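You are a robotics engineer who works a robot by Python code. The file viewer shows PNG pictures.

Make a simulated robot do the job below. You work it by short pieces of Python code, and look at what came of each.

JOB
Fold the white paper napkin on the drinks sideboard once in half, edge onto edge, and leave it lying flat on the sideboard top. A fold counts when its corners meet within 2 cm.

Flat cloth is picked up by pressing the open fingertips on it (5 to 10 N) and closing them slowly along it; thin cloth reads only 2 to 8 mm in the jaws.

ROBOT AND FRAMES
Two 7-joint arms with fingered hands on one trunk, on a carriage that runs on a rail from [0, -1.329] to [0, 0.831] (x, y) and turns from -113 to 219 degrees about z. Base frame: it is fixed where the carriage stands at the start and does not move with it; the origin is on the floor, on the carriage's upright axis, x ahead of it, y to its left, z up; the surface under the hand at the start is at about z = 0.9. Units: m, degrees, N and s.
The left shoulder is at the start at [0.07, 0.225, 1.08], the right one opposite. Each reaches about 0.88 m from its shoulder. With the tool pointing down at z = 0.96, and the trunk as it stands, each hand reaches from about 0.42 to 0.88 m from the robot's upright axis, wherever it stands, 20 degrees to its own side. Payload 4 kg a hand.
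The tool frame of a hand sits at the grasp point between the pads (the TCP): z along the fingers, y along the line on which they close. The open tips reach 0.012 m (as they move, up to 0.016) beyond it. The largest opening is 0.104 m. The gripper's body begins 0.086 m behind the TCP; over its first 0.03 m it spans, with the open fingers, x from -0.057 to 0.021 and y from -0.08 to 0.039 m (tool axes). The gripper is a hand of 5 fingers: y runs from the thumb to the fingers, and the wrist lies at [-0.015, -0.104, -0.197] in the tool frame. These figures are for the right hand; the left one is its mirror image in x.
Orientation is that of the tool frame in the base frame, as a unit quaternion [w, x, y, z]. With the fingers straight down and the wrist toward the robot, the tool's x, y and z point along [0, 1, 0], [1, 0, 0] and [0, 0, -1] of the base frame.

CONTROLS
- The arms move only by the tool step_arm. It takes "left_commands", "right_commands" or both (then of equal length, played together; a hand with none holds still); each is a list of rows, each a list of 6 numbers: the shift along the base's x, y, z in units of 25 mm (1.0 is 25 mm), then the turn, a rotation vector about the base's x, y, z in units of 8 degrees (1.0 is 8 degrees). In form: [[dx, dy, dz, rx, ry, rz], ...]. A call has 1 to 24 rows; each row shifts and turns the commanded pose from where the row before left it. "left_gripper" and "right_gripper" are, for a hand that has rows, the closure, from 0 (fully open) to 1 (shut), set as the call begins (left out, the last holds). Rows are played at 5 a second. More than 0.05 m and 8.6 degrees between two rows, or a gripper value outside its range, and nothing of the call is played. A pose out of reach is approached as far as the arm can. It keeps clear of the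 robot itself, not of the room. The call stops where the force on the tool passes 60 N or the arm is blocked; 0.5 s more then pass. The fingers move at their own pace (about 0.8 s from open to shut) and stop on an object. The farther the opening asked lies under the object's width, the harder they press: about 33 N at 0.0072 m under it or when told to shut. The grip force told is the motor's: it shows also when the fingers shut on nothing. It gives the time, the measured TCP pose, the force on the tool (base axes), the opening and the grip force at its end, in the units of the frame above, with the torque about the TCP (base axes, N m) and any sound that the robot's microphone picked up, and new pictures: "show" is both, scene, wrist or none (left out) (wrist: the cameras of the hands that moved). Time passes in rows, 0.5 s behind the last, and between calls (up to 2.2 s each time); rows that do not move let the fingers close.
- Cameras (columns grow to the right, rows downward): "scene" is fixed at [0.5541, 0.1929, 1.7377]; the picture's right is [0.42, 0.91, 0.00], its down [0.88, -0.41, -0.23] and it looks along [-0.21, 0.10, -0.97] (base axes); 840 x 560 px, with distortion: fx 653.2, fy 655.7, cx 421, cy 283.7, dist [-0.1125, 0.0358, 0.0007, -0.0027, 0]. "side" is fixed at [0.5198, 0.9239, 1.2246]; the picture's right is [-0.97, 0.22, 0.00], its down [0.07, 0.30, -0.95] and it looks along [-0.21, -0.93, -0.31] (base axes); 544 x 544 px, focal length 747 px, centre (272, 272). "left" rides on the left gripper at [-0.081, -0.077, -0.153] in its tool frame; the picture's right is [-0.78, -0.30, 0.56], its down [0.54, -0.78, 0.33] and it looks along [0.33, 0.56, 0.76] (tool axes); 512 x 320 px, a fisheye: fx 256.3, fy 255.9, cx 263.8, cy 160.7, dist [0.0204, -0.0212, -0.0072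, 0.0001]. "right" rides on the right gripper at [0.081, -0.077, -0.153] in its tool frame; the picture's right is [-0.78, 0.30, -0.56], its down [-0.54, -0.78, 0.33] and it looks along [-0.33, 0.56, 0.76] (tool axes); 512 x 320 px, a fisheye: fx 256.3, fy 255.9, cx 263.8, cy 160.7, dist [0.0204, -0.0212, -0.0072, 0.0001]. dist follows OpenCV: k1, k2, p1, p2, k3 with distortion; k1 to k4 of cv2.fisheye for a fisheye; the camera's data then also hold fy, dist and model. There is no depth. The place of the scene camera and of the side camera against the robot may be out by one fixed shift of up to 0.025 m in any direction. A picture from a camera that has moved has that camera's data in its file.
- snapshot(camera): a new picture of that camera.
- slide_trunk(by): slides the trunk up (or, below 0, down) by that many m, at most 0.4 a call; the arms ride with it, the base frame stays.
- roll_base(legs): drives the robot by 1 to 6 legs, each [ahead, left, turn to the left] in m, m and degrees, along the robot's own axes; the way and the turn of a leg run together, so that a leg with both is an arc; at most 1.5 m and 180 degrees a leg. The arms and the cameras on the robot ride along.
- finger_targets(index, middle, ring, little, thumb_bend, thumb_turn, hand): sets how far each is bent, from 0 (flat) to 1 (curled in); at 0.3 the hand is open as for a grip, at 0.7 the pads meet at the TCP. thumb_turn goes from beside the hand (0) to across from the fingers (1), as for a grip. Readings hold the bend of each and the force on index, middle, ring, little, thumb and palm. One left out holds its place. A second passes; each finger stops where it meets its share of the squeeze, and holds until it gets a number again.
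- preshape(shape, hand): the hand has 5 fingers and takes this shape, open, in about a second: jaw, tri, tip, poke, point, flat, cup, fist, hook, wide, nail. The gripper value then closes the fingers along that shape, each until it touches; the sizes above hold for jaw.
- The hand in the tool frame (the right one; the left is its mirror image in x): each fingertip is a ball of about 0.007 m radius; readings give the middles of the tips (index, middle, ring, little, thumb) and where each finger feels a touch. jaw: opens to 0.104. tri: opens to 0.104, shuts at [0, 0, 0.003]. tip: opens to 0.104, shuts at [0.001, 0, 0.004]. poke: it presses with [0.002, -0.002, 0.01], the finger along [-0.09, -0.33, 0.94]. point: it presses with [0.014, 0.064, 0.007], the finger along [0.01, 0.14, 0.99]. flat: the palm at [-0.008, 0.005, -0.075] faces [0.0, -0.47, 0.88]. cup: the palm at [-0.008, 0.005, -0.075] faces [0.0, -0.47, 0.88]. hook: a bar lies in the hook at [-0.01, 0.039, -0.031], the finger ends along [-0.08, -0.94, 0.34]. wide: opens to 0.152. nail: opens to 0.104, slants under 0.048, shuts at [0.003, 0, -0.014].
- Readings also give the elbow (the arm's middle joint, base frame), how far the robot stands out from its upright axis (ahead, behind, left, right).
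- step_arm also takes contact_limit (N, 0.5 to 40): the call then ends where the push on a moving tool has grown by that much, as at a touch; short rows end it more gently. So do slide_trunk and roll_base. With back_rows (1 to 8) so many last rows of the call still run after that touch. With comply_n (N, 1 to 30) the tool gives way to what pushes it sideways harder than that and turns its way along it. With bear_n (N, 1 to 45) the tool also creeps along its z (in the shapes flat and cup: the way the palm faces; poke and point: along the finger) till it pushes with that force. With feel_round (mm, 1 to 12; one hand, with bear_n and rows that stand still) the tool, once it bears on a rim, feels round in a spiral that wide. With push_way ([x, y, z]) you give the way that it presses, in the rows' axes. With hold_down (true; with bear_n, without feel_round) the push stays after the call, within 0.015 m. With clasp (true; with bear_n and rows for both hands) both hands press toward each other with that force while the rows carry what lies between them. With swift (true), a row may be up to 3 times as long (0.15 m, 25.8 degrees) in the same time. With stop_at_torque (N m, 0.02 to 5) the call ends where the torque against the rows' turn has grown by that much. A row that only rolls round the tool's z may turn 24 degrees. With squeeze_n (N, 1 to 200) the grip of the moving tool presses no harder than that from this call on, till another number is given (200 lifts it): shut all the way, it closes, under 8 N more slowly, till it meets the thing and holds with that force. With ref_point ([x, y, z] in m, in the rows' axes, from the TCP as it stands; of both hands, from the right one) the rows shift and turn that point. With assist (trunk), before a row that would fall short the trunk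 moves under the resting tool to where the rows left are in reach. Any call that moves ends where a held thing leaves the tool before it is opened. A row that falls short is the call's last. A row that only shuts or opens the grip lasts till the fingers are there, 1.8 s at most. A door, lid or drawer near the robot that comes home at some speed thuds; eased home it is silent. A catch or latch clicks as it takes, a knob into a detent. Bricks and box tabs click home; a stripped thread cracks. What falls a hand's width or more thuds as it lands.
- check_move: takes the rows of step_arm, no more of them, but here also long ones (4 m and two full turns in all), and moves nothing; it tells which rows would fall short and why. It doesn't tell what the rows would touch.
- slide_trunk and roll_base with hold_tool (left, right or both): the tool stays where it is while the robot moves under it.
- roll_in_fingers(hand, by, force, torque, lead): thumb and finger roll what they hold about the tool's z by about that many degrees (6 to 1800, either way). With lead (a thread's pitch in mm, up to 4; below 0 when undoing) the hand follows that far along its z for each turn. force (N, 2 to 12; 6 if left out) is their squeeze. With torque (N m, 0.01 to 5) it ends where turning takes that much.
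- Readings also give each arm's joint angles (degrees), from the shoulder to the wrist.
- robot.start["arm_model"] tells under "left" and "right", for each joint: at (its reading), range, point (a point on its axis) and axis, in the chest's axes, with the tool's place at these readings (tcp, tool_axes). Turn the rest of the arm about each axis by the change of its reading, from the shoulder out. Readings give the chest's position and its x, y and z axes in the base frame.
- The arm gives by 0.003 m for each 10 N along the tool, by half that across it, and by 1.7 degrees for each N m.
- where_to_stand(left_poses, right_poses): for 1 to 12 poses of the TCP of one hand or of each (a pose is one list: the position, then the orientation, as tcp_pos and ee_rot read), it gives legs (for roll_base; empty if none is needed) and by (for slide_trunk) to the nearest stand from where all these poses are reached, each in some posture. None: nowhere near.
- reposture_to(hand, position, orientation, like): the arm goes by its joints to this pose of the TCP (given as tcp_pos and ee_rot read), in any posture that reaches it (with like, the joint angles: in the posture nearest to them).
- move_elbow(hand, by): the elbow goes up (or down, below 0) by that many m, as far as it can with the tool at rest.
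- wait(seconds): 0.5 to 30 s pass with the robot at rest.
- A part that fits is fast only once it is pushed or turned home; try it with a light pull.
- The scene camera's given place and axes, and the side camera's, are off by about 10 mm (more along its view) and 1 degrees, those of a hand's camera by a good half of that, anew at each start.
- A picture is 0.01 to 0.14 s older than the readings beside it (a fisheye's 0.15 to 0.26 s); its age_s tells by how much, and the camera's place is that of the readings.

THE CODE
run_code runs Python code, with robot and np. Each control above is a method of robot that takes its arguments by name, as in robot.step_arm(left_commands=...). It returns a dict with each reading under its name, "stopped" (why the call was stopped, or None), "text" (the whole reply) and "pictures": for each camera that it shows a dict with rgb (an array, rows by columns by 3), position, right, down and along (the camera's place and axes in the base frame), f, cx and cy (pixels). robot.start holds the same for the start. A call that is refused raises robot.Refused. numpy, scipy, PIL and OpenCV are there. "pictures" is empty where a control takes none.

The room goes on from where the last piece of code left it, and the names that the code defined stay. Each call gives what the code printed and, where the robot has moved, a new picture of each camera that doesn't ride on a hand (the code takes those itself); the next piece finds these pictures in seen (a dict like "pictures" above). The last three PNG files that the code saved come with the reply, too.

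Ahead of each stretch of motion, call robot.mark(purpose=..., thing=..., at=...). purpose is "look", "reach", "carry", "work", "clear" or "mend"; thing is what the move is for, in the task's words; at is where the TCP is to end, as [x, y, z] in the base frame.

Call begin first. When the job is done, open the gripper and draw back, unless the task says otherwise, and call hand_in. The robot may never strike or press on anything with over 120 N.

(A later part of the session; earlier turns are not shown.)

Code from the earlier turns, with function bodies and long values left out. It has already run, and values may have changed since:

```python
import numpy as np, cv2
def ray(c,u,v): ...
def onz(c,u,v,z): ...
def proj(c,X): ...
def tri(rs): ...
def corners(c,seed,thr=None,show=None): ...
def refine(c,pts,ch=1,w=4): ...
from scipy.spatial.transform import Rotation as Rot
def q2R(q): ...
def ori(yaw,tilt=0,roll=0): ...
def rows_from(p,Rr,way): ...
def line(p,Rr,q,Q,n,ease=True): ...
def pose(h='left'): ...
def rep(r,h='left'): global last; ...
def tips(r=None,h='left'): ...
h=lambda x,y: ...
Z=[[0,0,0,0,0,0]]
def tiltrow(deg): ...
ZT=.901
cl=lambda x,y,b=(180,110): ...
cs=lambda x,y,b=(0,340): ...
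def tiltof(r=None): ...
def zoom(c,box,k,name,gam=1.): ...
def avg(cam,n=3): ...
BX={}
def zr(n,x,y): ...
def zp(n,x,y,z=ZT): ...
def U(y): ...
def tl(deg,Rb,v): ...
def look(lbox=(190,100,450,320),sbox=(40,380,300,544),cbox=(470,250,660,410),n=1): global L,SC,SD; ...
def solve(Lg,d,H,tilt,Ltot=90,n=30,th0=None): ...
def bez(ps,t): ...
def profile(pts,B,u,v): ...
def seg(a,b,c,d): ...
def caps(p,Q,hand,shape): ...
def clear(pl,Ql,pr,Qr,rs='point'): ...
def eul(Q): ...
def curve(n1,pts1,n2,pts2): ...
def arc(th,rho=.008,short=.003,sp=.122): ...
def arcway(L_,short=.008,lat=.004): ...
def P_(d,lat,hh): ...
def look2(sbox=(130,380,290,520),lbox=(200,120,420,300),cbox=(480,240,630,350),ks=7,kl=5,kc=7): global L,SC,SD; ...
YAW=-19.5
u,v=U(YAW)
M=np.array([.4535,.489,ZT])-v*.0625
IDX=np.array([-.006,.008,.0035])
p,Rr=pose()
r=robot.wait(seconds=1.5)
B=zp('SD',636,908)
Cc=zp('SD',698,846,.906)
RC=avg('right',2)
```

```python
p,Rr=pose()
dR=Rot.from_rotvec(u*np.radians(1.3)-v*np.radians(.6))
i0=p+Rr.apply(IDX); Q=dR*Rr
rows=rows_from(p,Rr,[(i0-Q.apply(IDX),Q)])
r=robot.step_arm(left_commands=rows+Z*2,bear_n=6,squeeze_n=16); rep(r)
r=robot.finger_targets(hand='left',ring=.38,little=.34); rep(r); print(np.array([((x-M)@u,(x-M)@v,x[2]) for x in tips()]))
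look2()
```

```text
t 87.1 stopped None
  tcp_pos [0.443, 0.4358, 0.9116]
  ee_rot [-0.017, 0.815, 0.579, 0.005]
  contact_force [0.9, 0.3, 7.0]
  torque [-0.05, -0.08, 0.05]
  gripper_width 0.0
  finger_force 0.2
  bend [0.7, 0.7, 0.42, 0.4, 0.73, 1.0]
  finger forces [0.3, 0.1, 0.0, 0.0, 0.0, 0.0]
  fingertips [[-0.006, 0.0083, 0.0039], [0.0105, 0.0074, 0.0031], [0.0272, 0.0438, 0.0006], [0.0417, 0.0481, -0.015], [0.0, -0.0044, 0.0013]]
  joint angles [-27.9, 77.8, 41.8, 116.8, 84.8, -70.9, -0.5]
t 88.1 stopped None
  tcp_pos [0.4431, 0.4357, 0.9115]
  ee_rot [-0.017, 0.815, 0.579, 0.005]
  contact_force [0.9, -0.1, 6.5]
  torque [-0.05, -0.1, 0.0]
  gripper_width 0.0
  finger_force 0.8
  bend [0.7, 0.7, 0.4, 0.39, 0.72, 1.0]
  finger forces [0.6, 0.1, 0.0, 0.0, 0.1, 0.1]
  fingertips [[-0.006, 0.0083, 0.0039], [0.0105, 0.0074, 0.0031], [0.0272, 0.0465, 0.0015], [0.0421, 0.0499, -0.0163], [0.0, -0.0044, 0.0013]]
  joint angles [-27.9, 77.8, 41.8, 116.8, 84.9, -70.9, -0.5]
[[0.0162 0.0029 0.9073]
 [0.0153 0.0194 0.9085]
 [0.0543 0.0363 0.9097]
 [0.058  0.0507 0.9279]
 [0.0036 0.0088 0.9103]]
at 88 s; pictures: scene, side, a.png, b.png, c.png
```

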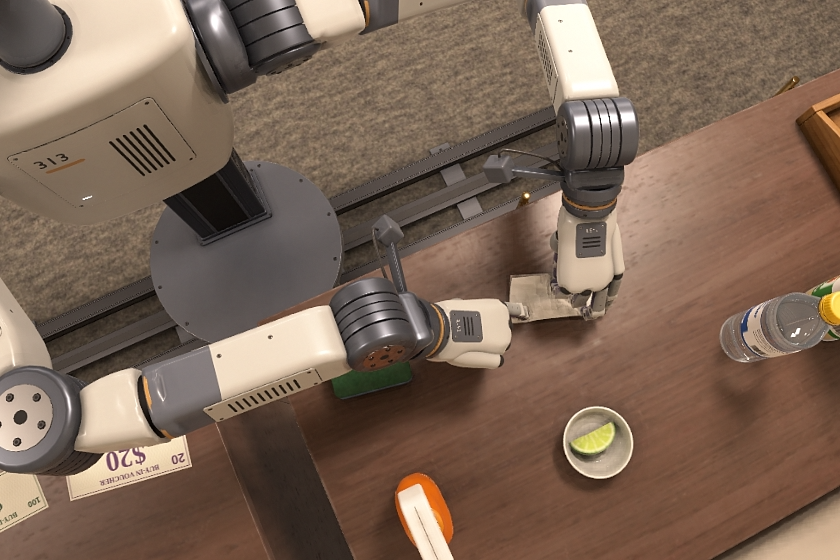

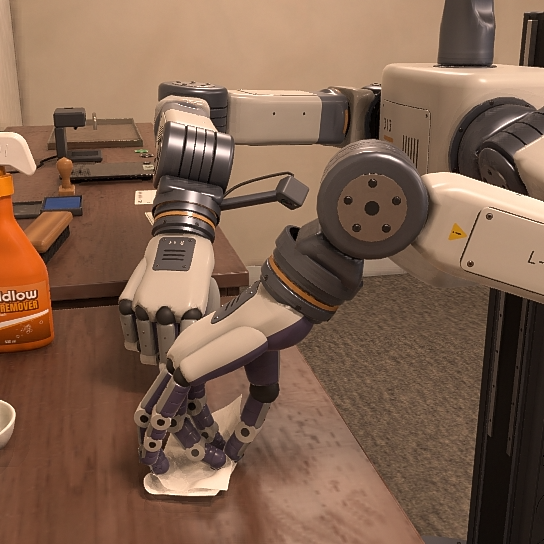

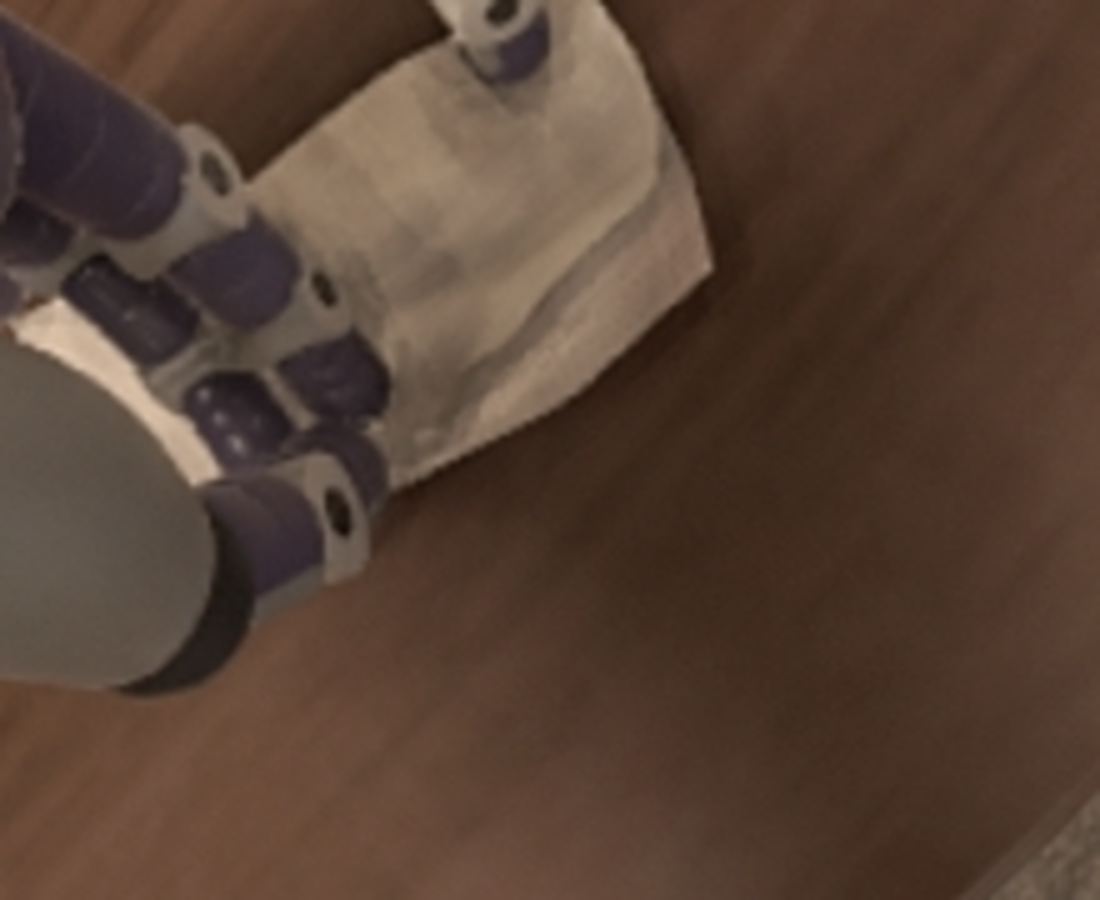

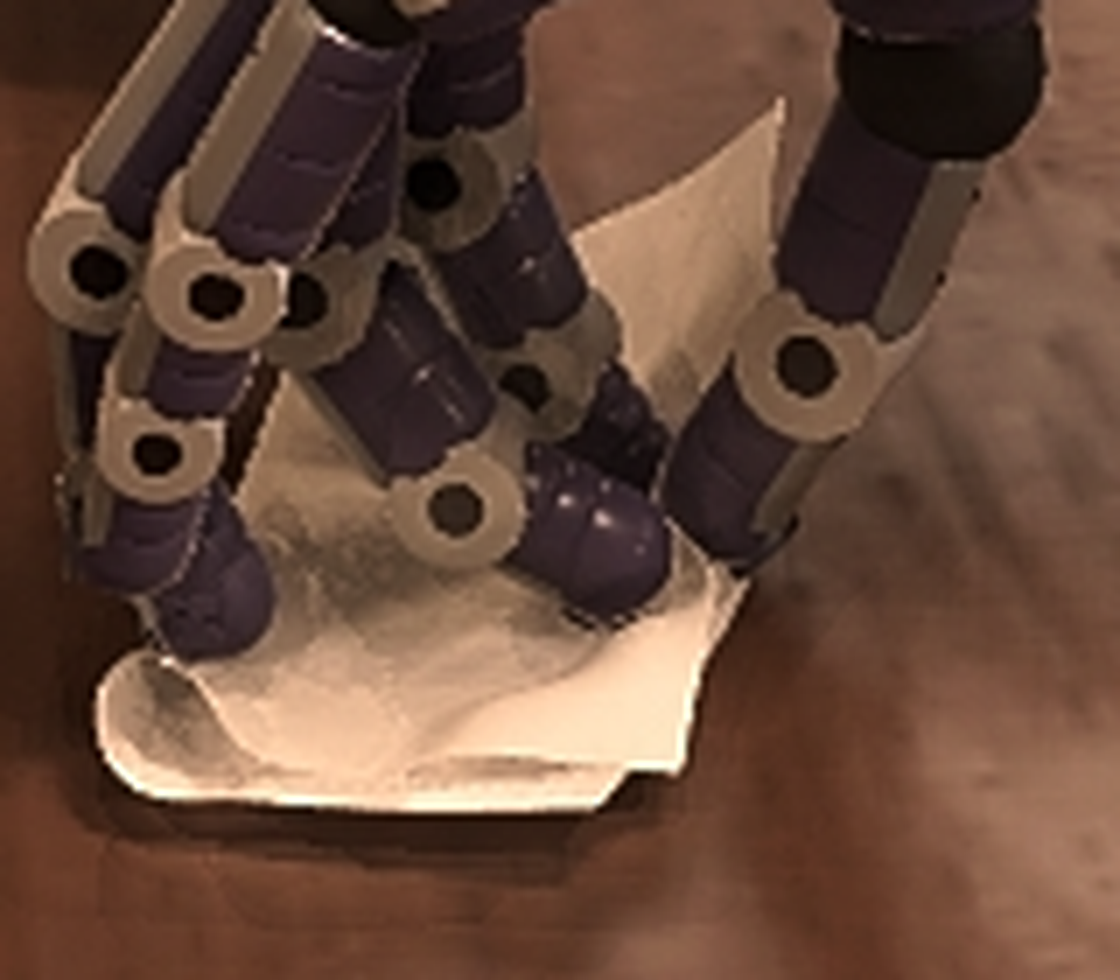

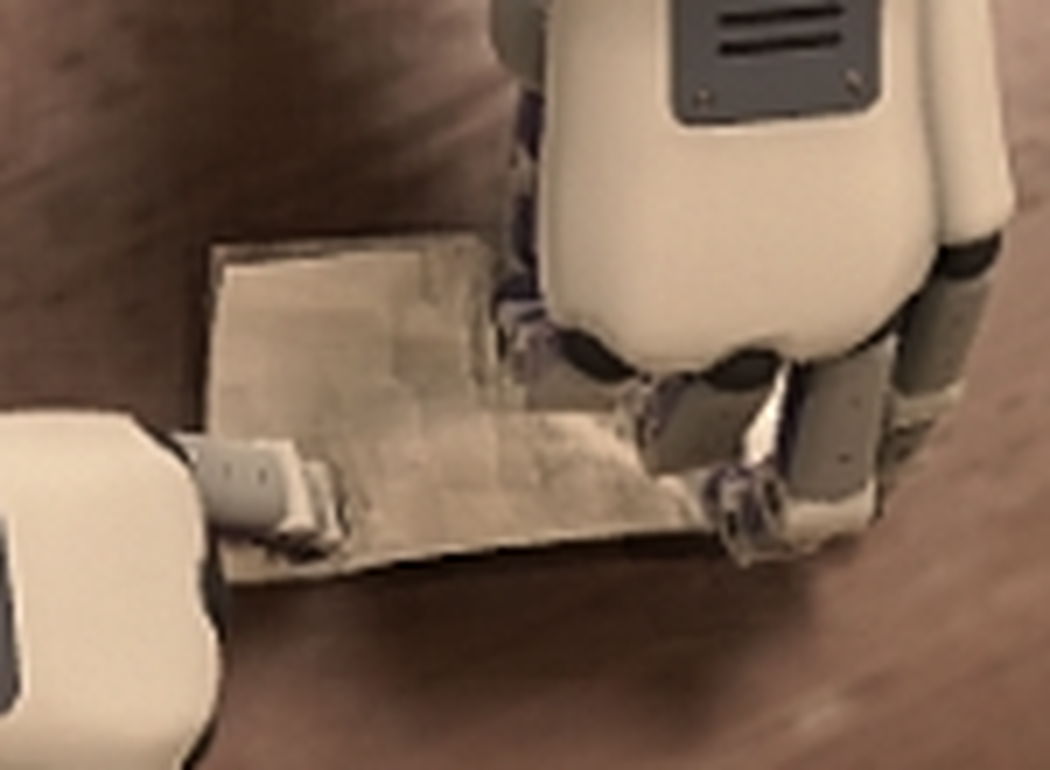

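```python
p,Rr=pose()
robot.mark(purpose="work",thing="press the fold of the white paper napkin",at=[float(x) for x in p])
dR=Rot.from_rotvec(-u*np.radians(2.2)+v*np.radians(1.2))
i0=p+Rr.apply(IDX); Q=dR*Rr; Qh=Rot.from_rotvec(dR.as_rotvec()/2)*Rr
rows=rows_from(p,Rr,[(i0-Qh.apply(IDX),Qh),(i0-Q.apply(IDX),Q)])
r=robot.step_arm(left_commands=rows+Z*3,bear_n=6); rep(r); print(np.array([((x-M)@u,(x-M)@v,x[2]) for x in tips()]))
look2()
pr,Qr=pose('right');print((tips(h='right')[0]-M)@u,(tips(h='right')[0]-M)@v)
```

```text
t 89.5 stopped None
  tcp_pos [0.4421, 0.435, 0.9128]
  ee_rot [-0.013, 0.815, 0.58, -0.016]
  contact_force [1.0, 0.7, 5.9]
  torque [0.0, -0.12, 0.04]
  gripper_width 0.0
  finger_force 0.1
  bend [0.7, 0.7, 0.4, 0.39, 0.72, 1.0]
  finger forces [0.0, 0.0, 0.0, 0.0, 0.0, 0.1]
  fingertips [[-0.006, 0.0083, 0.0039], [0.0111, 0.0069, 0.0021], [0.0276, 0.0456, 0.0003], [0.0421, 0.0499, -0.0163], [0.0, -0.0044, 0.0013]]
  joint angles [-27.6, 79.1, 40.9, 114.7, 87.8, -71.0, -0.9]
[[0.0155 0.0018 0.9086]
 [0.014  0.0189 0.9103]
 [0.0526 0.0357 0.9104]
 [0.0575 0.0504 0.9266]
 [0.0028 0.0077 0.9117]]
0.05194597854239317 -0.04402811907116146
at 89 s; pictures: scene, side, a.png, b.png, c.png
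```

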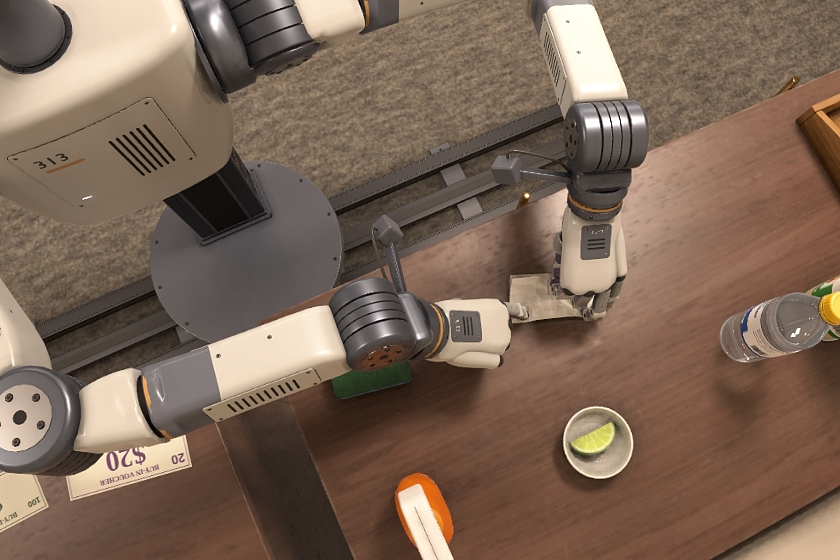

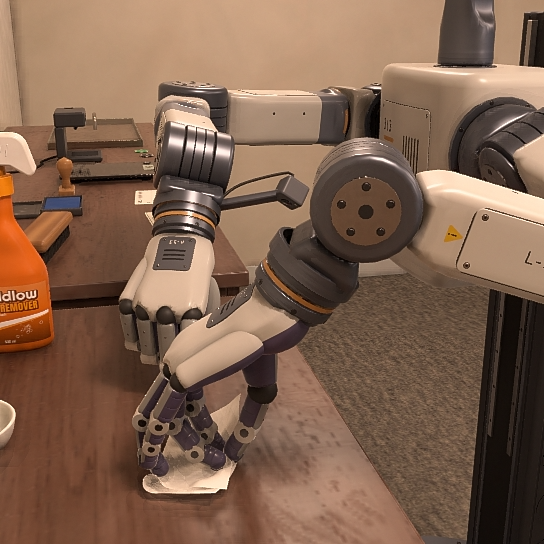

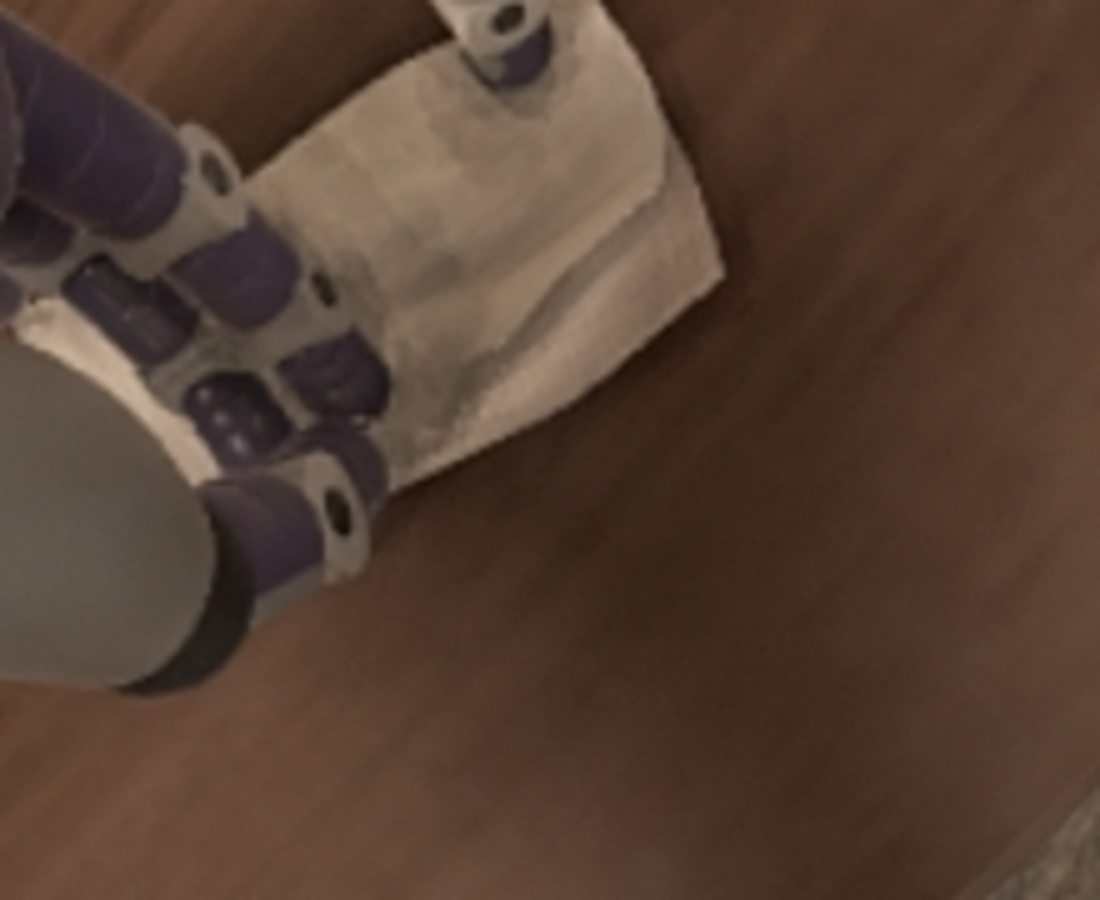

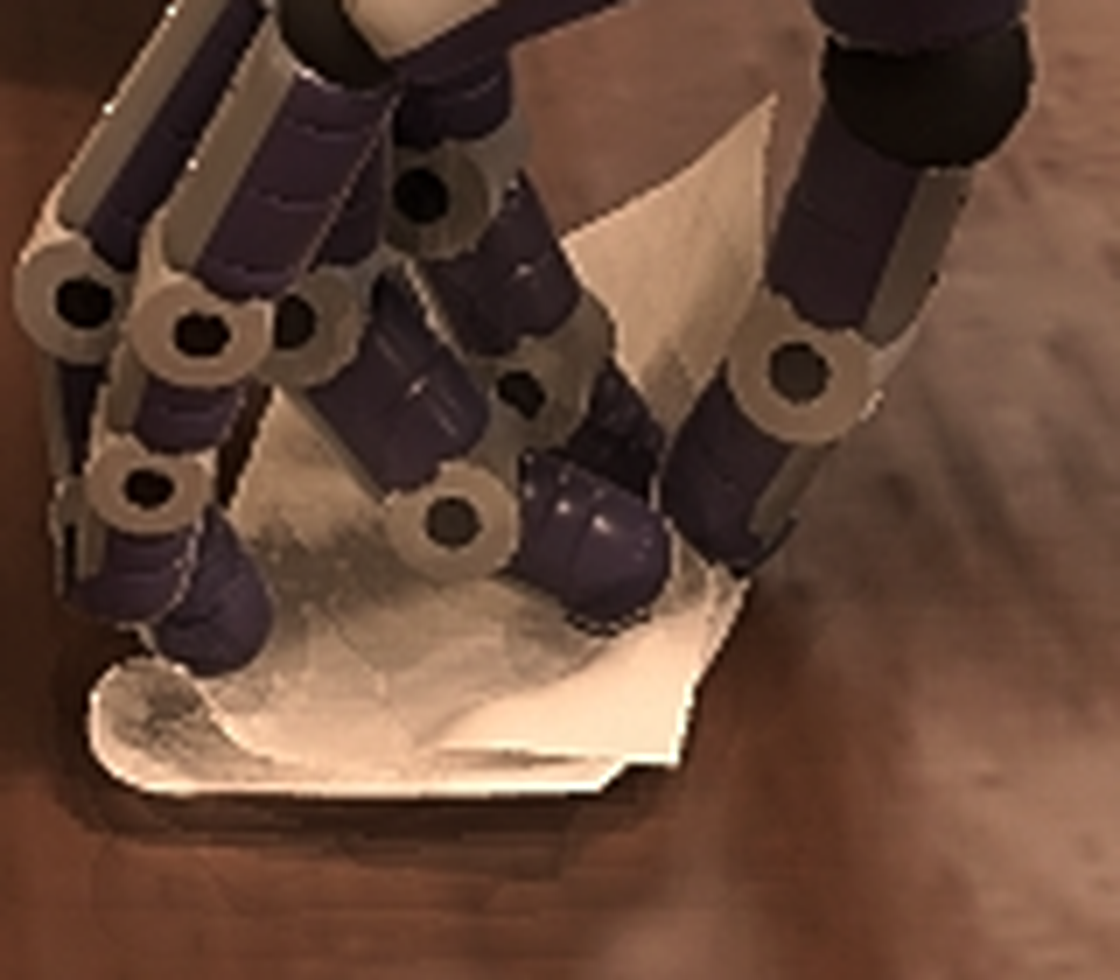

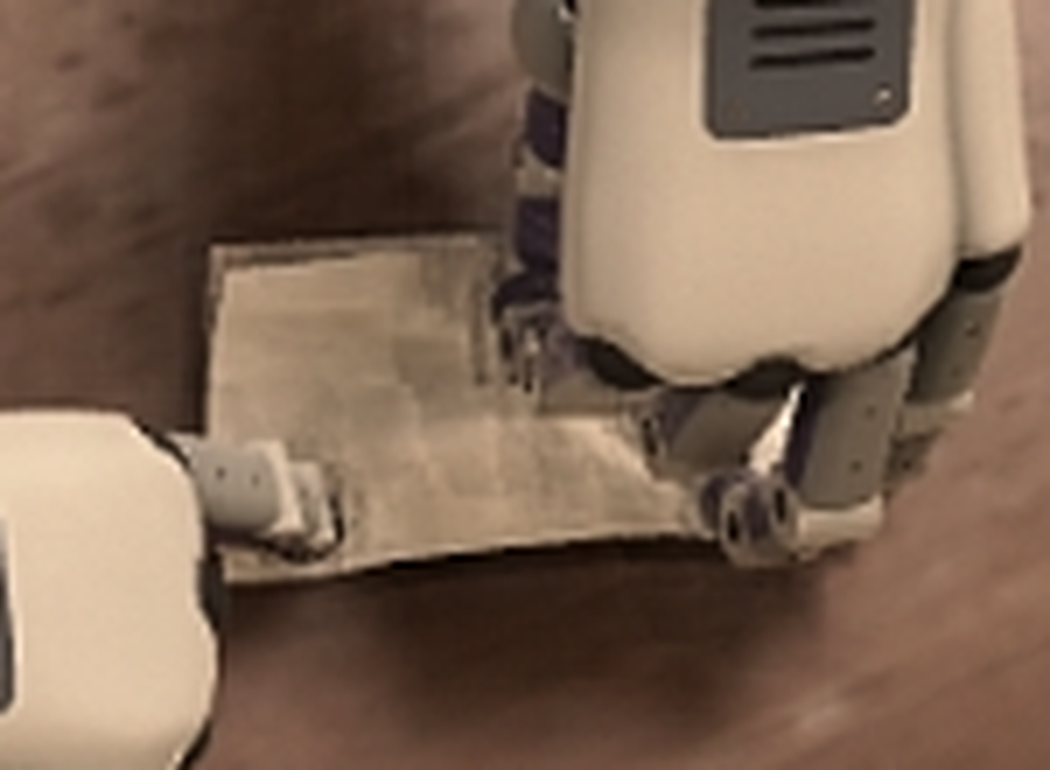

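```python
p,Rr=pose()
Qp=ori(YAW,-10,-1.5)
FT=np.array([-.006,.052,.004])
pg=P_(.054,-.016,.040)-Qp.apply(FT)
robot.mark(purpose="clear",thing="let go of the white paper napkin's edge, fingers to above the fold",at=[float(x) for x in pg])
r=robot.finger_targets(hand='left',thumb_bend=.58); rep(r)
p,Rr=pose()
r=robot.step_arm(left_commands=rows_from(p,Rr,[(p+[0,0,.005],Rr),(p+[0,0,.013],Rr),(p+[0,0,.022],Rr)])); rep(r)
p,Rr=pose()
way=line(p,Rr,pg,Qp,4,False); print([clear(a,b,pr,Qr) for a,b in way], clear(pg-[0,0,.032],Qp,pr,Qr))
r=robot.step_arm(left_commands=rows_from(p,Rr,way),left_gripper=.13,squeeze_n=200); rep(r); print(np.array([((x-M)@u,(x-M)@v,x[2]) for x in tips()]))
look2(sbox=(120,380,290,520),lbox=(180,100,420,300))
```

```text
t 90.3 stopped None
  tcp_pos [0.4424, 0.435, 0.9127]
  ee_rot [-0.012, 0.815, 0.579, -0.018]
  contact_force [0.9, -0.9, 6.9]
  torque [-0.03, -0.14, 0.07]
  gripper_width 0.0174
  finger_force 0.0
  bend [0.7, 0.71, 0.4, 0.39, 0.58, 1.0]
  finger forces [0.1, 0.1, 0.0, 0.1, 0.1, 0.0]
  fingertips [[-0.0062, 0.0074, 0.0031], [0.0111, 0.0069, 0.0021], [0.0266, 0.0459, 0.0014], [0.0421, 0.0499, -0.0163], [0.0019, -0.0234, 0.0029]]
  joint angles [-27.6, 79.1, 40.9, 114.7, 87.8, -71.0, -0.9]
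t 91.3 stopped None
  tcp_pos [0.4423, 0.4353, 0.9307]
  ee_rot [-0.014, 0.815, 0.579, -0.02]
  contact_force [-0.2, 0.7, 0.3]
  torque [0.0, -0.01, 0.02]
  gripper_width 0.0148
  finger_force 0.0
  bend [0.71, 0.7, 0.38, 0.39, 0.58, 1.0]
  finger forces [0.0, 0.0, 0.0, 0.0, 0.0, 0.0]
  fingertips [[-0.0064, 0.0044, 0.0018], [0.0111, 0.0072, 0.0028], [0.0276, 0.0496, 0.0001], [0.0421, 0.0499, -0.0163], [0.0019, -0.0234, 0.0029]]
  joint angles [-26.1, 80.5, 42.1, 114.2, 89.7, -73.5, -0.3]
[(0.041, 'index1', 'index'), (0.038, 'index1', 'index'), (0.036, 'index1', 'index'), (0.034, 'index1', 'index')] (0.022, 'index1', 'index')
t 93.3 stopped None
  tcp_pos [0.4335, 0.4208, 0.9526]
  ee_rot [-0.064, 0.814, 0.575, -0.059]
  contact_force [0.1, -0.7, 0.1]
  torque [-0.02, 0.0, -0.01]
  gripper_width 0.0919
  finger_force 0.0
  bend [0.35, 0.35, 0.35, 0.36, 0.34, 0.98]
  finger forces [0.0, 0.0, 0.0, 0.0, 0.1, 0.1]
  fingertips [[-0.0058, 0.0519, 0.0044], [0.0111, 0.0518, 0.0048], [0.0279, 0.053, 0.0001], [0.0434, 0.0532, -0.0172], [-0.0002, -0.0527, 0.0032]]
  joint angles [-25.2, 88.3, 41.7, 113.5, 94.7, -78.5, 4.2]
[[ 0.0543 -0.0145  0.9395]
 [ 0.0541  0.0024  0.9387]
 [ 0.0561  0.0193  0.9428]
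 [ 0.0592  0.0352  0.9594]
 [-0.0486 -0.0086  0.9585]]
at 93 s; pictures: scene, side, a.png, b.png, c.png
```

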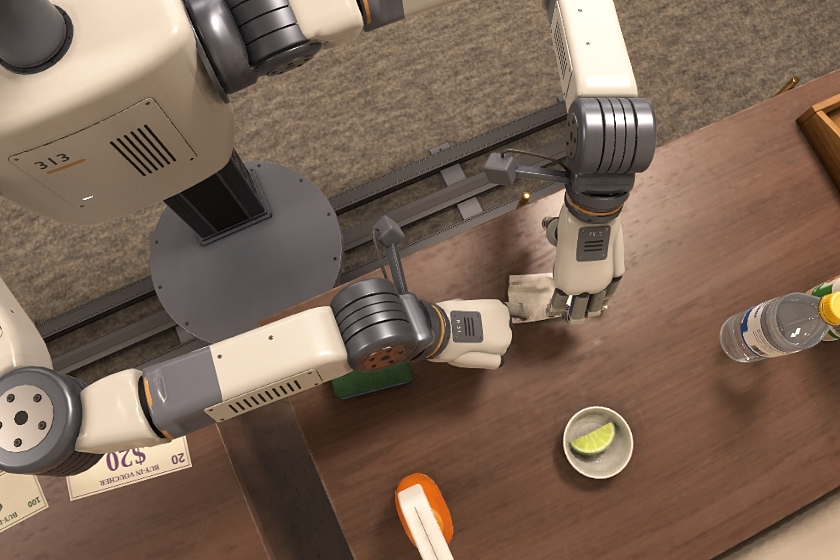

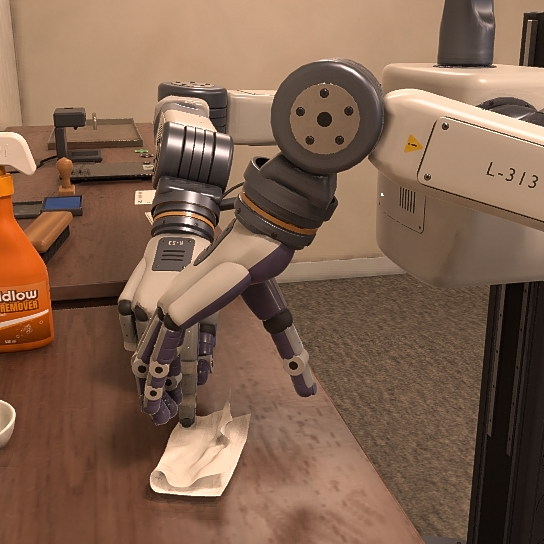

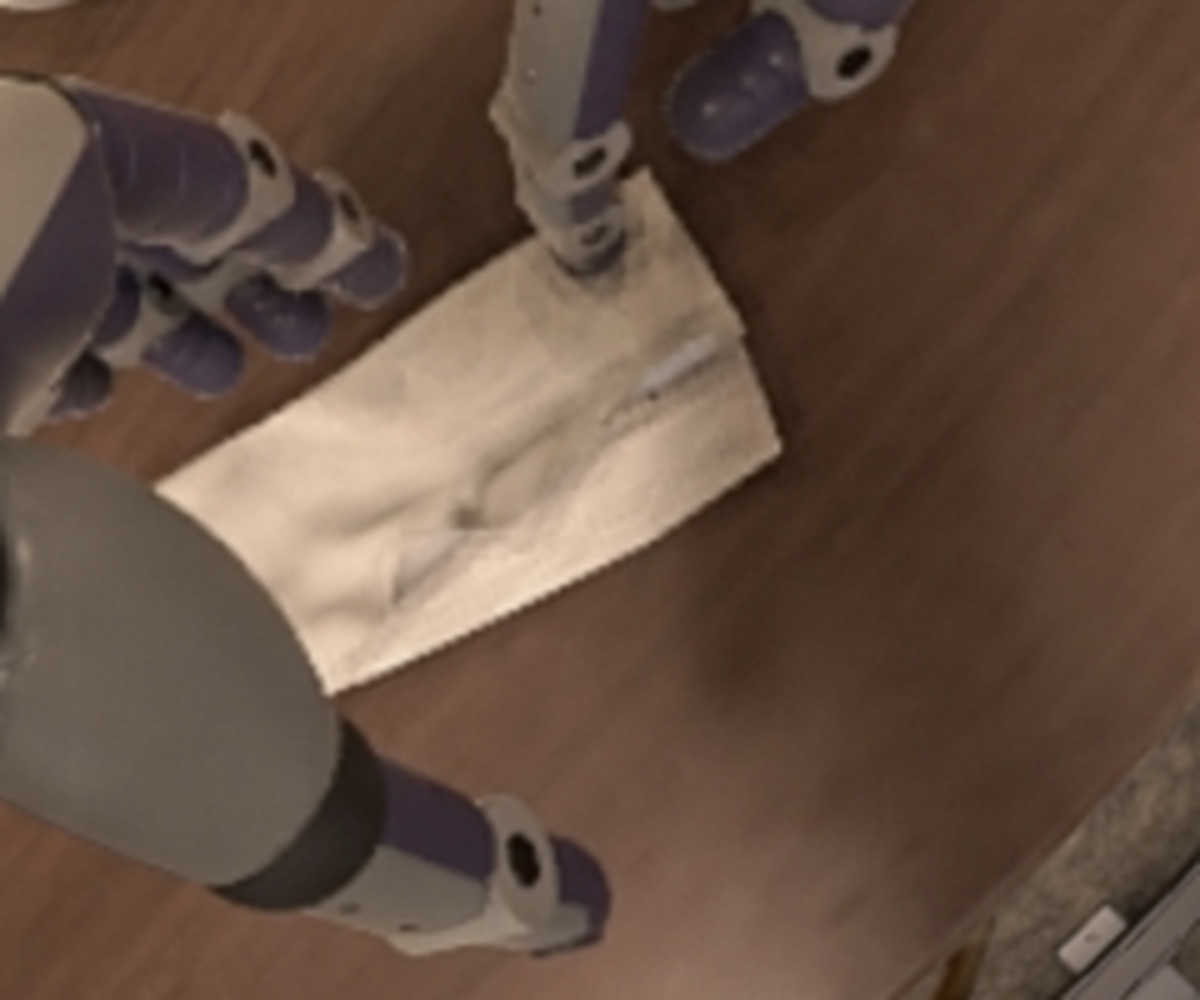

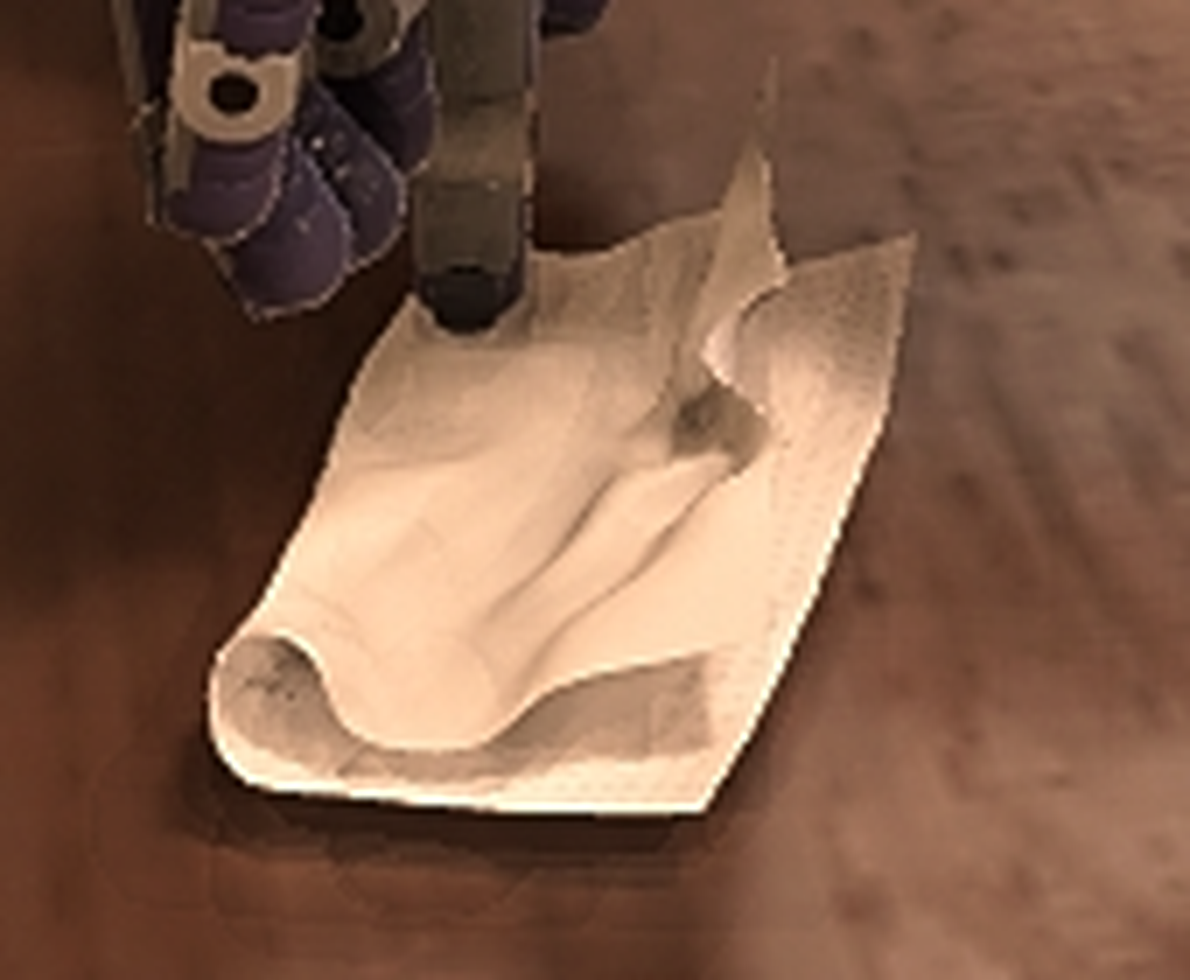

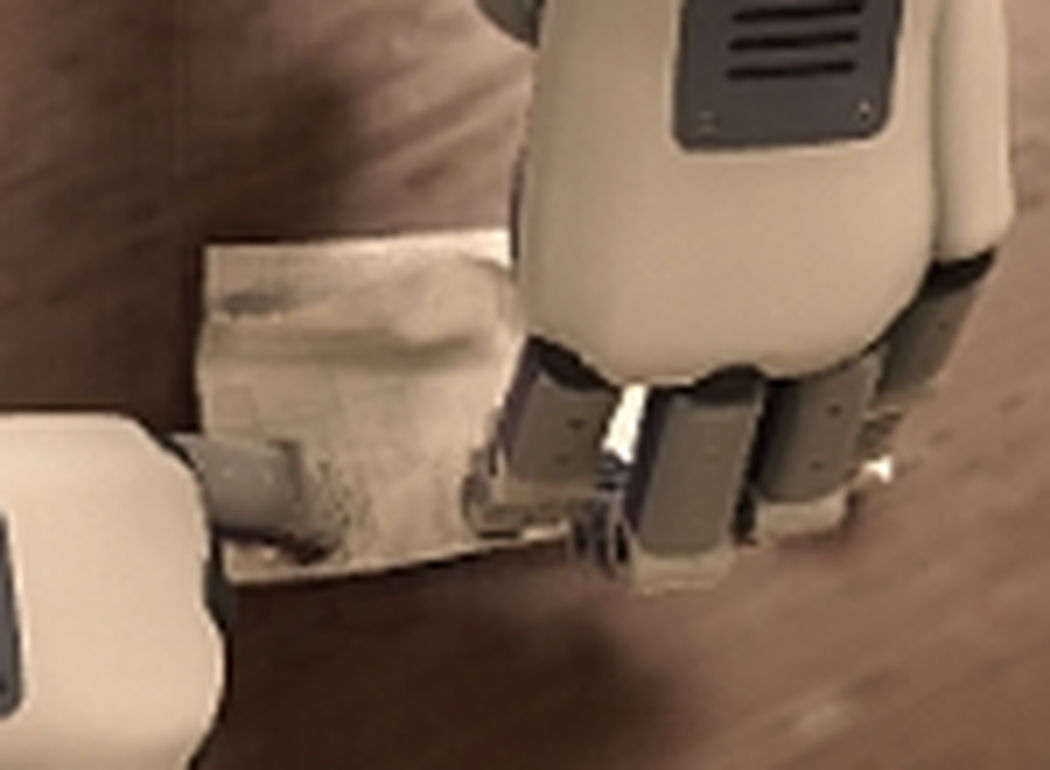

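```python
def dl(X): return np.array([(X-M)@u,(X-M)@v,X[2]-ZT])*1000
print('fold',[dl(zp('L',*a,.905)).round(0) for a in [(648,167),(520,240),(400,325),(280,408),(160,483)]],dl(tri([zr('SD',210,700),zr('SC',892,470)])[0]))
print('A',dl(tri([zr('SD',917,233),zr('L',781,447),zr('SC',205,243)])[0]),'D',dl(tri([zr('SD',775,55),zr('L',745,332)])[0]))
p,Rr=pose()
Qp=ori(YAW,-10,-1.)
FT=np.array([-.0058,.0519,.0044])
s0=P_(.052,-.016,.0065)-Qp.apply(FT); s1=s0+v*.068
robot.mark(purpose="work",thing="crease the fold of the white paper napkin",at=[float(x) for x in s1])
way=line(p,Rr,s0+[0,0,.012],Qp,3,False)+line(s0+[0,0,.012],Qp,s0-[0,0,.003],Qp,6,False)
r=robot.step_arm(left_commands=rows_from(p,Rr,way),contact_limit=2); rep(r); print([dl(x).round(1) for x in tips()])
p,Rr=pose()
r=robot.step_arm(left_commands=rows_from(p,Rr,line(p,Rr,p+v*.068,Rr,14,False)),bear_n=2,push_way=[0,0,-1]); rep(r); print([dl(x).round(1) for x in tips()],r['right_contact_force'])
look2(sbox=(120,380,290,520),lbox=(180,60,420,260))
```

```text
fold [array([ 59., -60.,   4.]), array([ 61., -32.,   4.]), array([60., -2.,  4.]), array([60., 29.,  4.]), array([61., 64.,  4.])] [54.8716 59.6346 16.4015]
A [ -0.2188 -58.136    8.3334] D [ 16.3758 -63.5238  27.5588]
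t 96.0 stopped stopped in row 9 (left hand): the force on the tool changed by as much as was asked; the commanded pose now lies on the row's line, as far along as the tool got
  tcp_pos [0.4316, 0.4192, 0.9222]
  ee_rot [-0.066, 0.813, 0.576, -0.058]
  contact_force [0.4, 0.1, 0.7]
  torque [-0.01, -0.04, 0.04]
  gripper_width 0.0913
  finger_force 0.0
  bend [0.35, 0.35, 0.35, 0.36, 0.34, 0.98]
  finger forces [0.1, 0.0, 0.0, 0.0, 0.0, 0.0]
  fingertips [[-0.0058, 0.0519, 0.0044], [0.0111, 0.0518, 0.0048], [0.0279, 0.053, 0.0001], [0.0434, 0.0532, -0.0172], [-0.0002, -0.0527, 0.0032]]
  joint angles [-26.6, 86.0, 39.0, 115.1, 91.2, -75.8, 4.1]
[array([ 53. , -16.5,   7.9]), array([52.8,  0.4,  7.3]), array([54.7, 17.3, 11.4]), array([57.9, 33.1, 28.1]), array([-49.8, -10.9,  27.2])]
t 99.4 stopped None
  tcp_pos [0.4535, 0.4842, 0.9212]
  ee_rot [-0.066, 0.813, 0.575, -0.058]
  contact_force [-0.4, -0.5, 2.1]
  torque [0.01, -0.08, -0.02]
  gripper_width 0.0913
  finger_force 0.1
  bend [0.35, 0.35, 0.35, 0.36, 0.34, 0.98]
  finger forces [0.0, 0.0, 0.1, 0.1, 0.1, 0.0]
  fingertips [[-0.0058, 0.0519, 0.0044], [0.0106, 0.0529, 0.0039], [0.0279, 0.053, 0.0001], [0.0434, 0.0532, -0.0172], [-0.0002, -0.0527, 0.0032]]
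  joint angles [-26.0, 87.8, 36.9, 102.1, 95.3, -74.5, -8.4]
[array([52. , 52. ,  6.9]), array([53. , 68.5,  7. ]), array([53.7, 85.8, 10.4]), array([ 56.9, 101.6,  27.1]), array([-50.8,  57.8,  26.2])] [0.2, 2.0, 7.0]
at 99 s; pictures: scene, side, a.png, b.png, c.png
```

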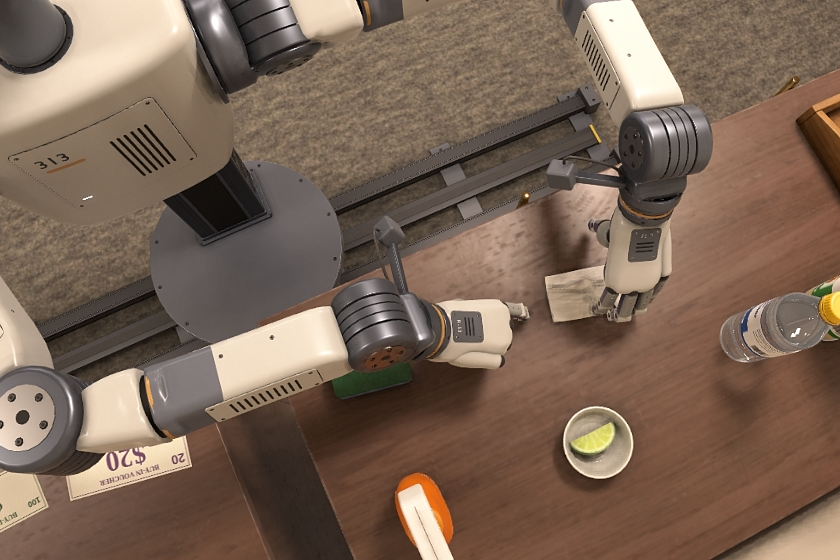

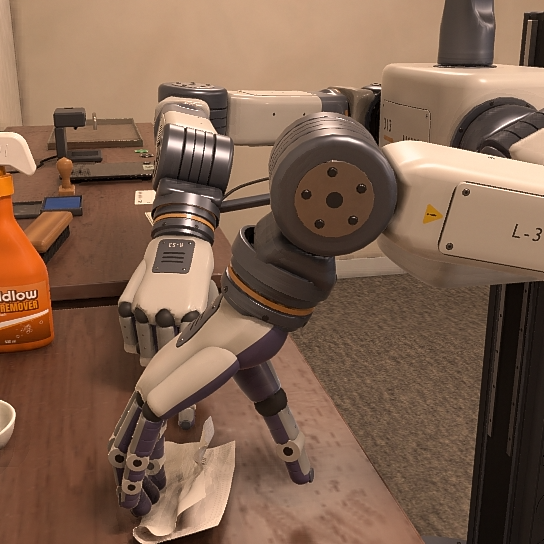

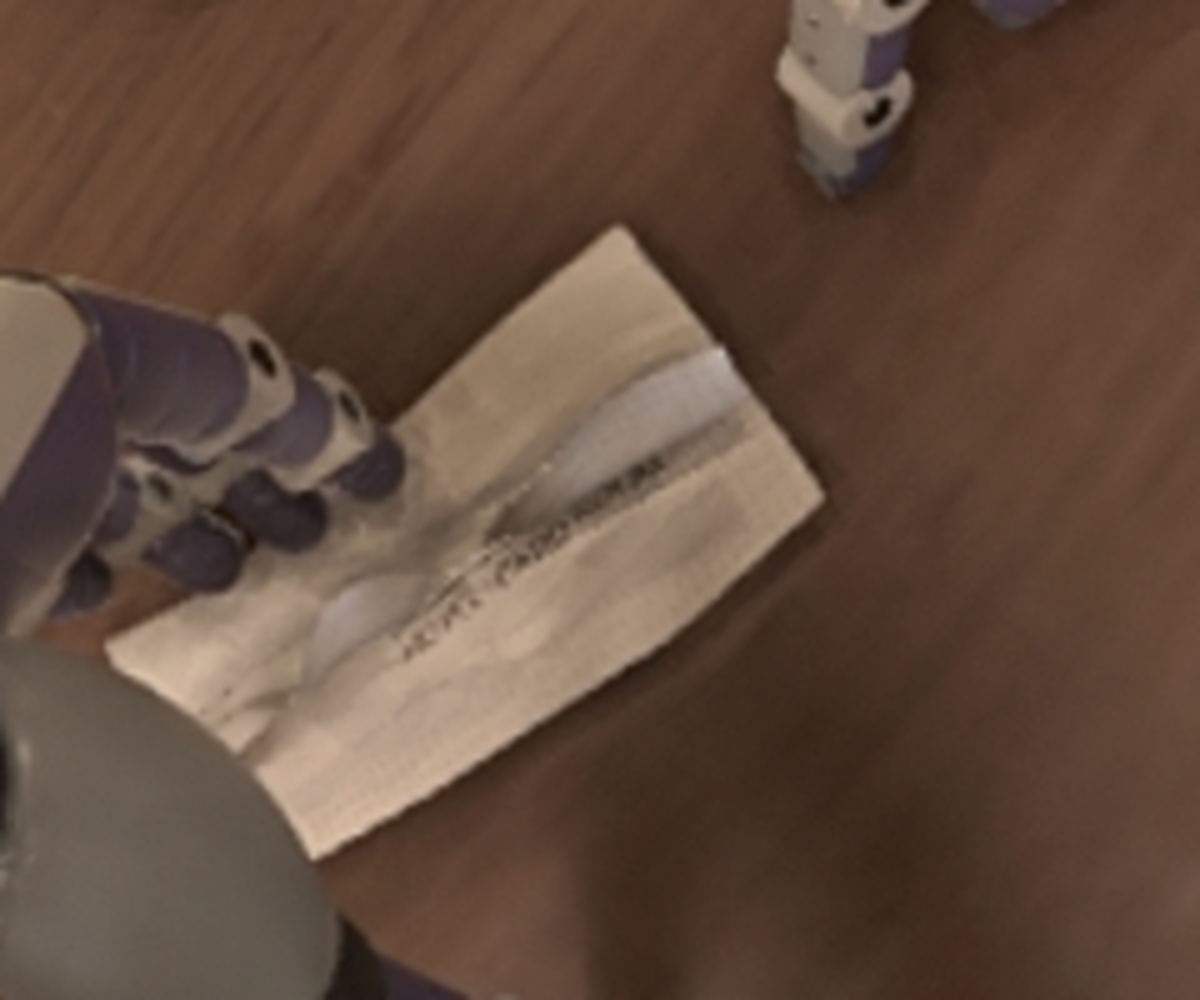

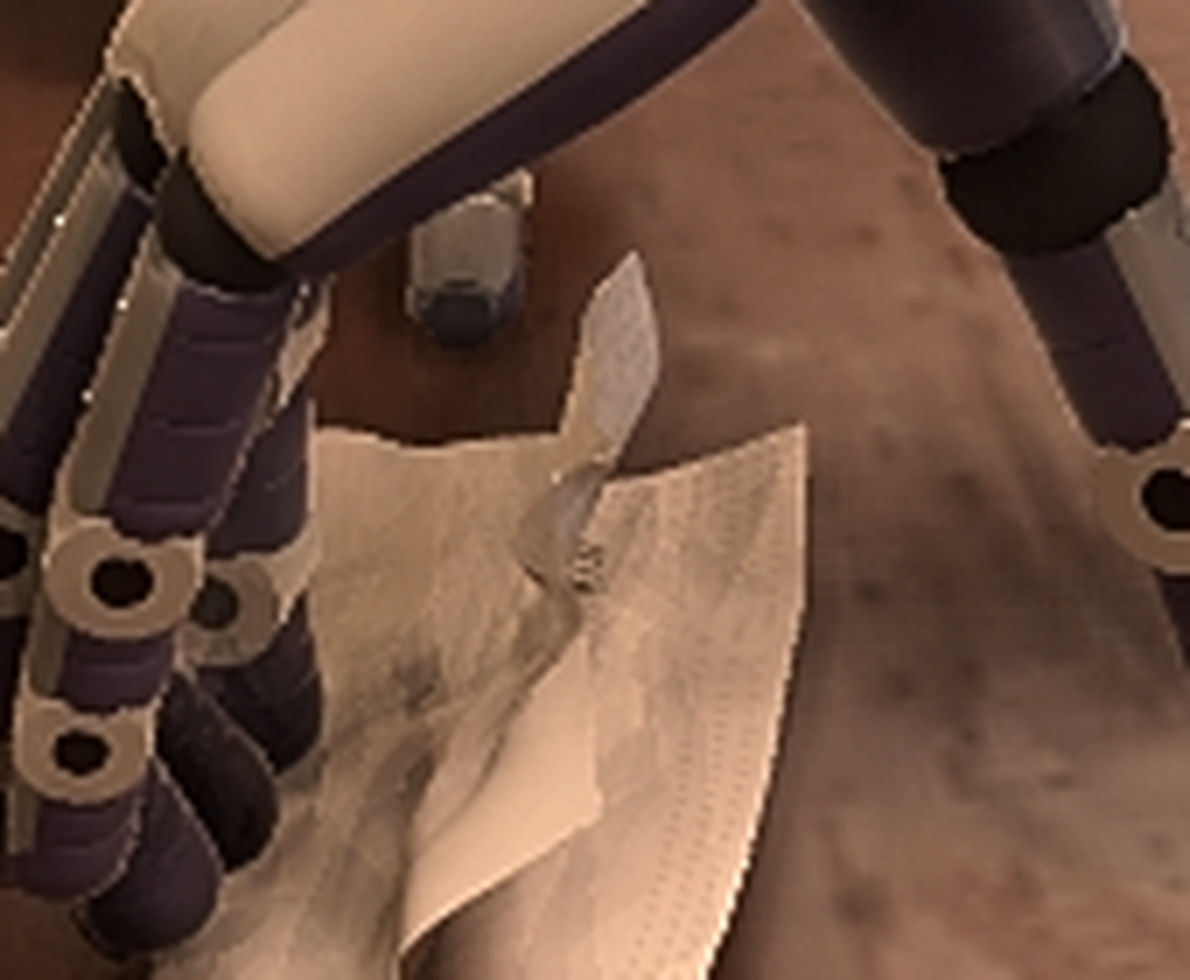

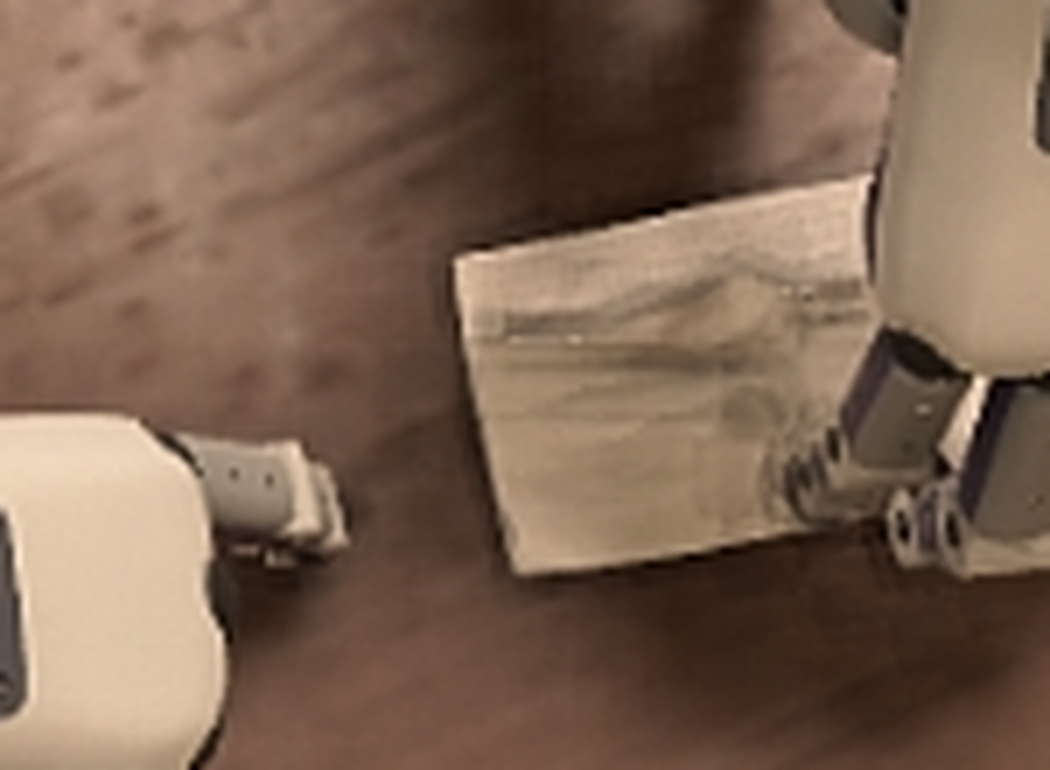

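```python
A=tri([zr('SD',806,424),zr('L',826,494),zr('SC',455,260)]);D=tri([zr('SD',636,250),zr('L',722,345),zr('SC',470,342)]);FA=tri([zr('L',622,225),zr('SC',518,575)])
print(A,D,FA)
look2(sbox=(110,400,270,544),lbox=(180,60,420,260))
RC=avg('right',2); zoom(RC,(150,10,370,170),5,'c.png',1.);BX['RC']=((150,10,370,170),5)
```

```text
(array([0.4342, 0.4163, 0.9089]), [np.float64(0.0005406347310996623), np.float64(0.0011904547599897919), np.float64(0.0010265191901232418)]) (array([0.452 , 0.4081, 0.9282]), [np.float64(0.0009734833988165103), np.float64(0.003034472144851234), np.float64(0.0027293438911195817)]) (array([0.492 , 0.4014, 0.9013]), [np.float64(0.0010128648761219127), np.float64(0.001012864876121898)])
at 99 s; pictures: a.png, b.png, c.png
```

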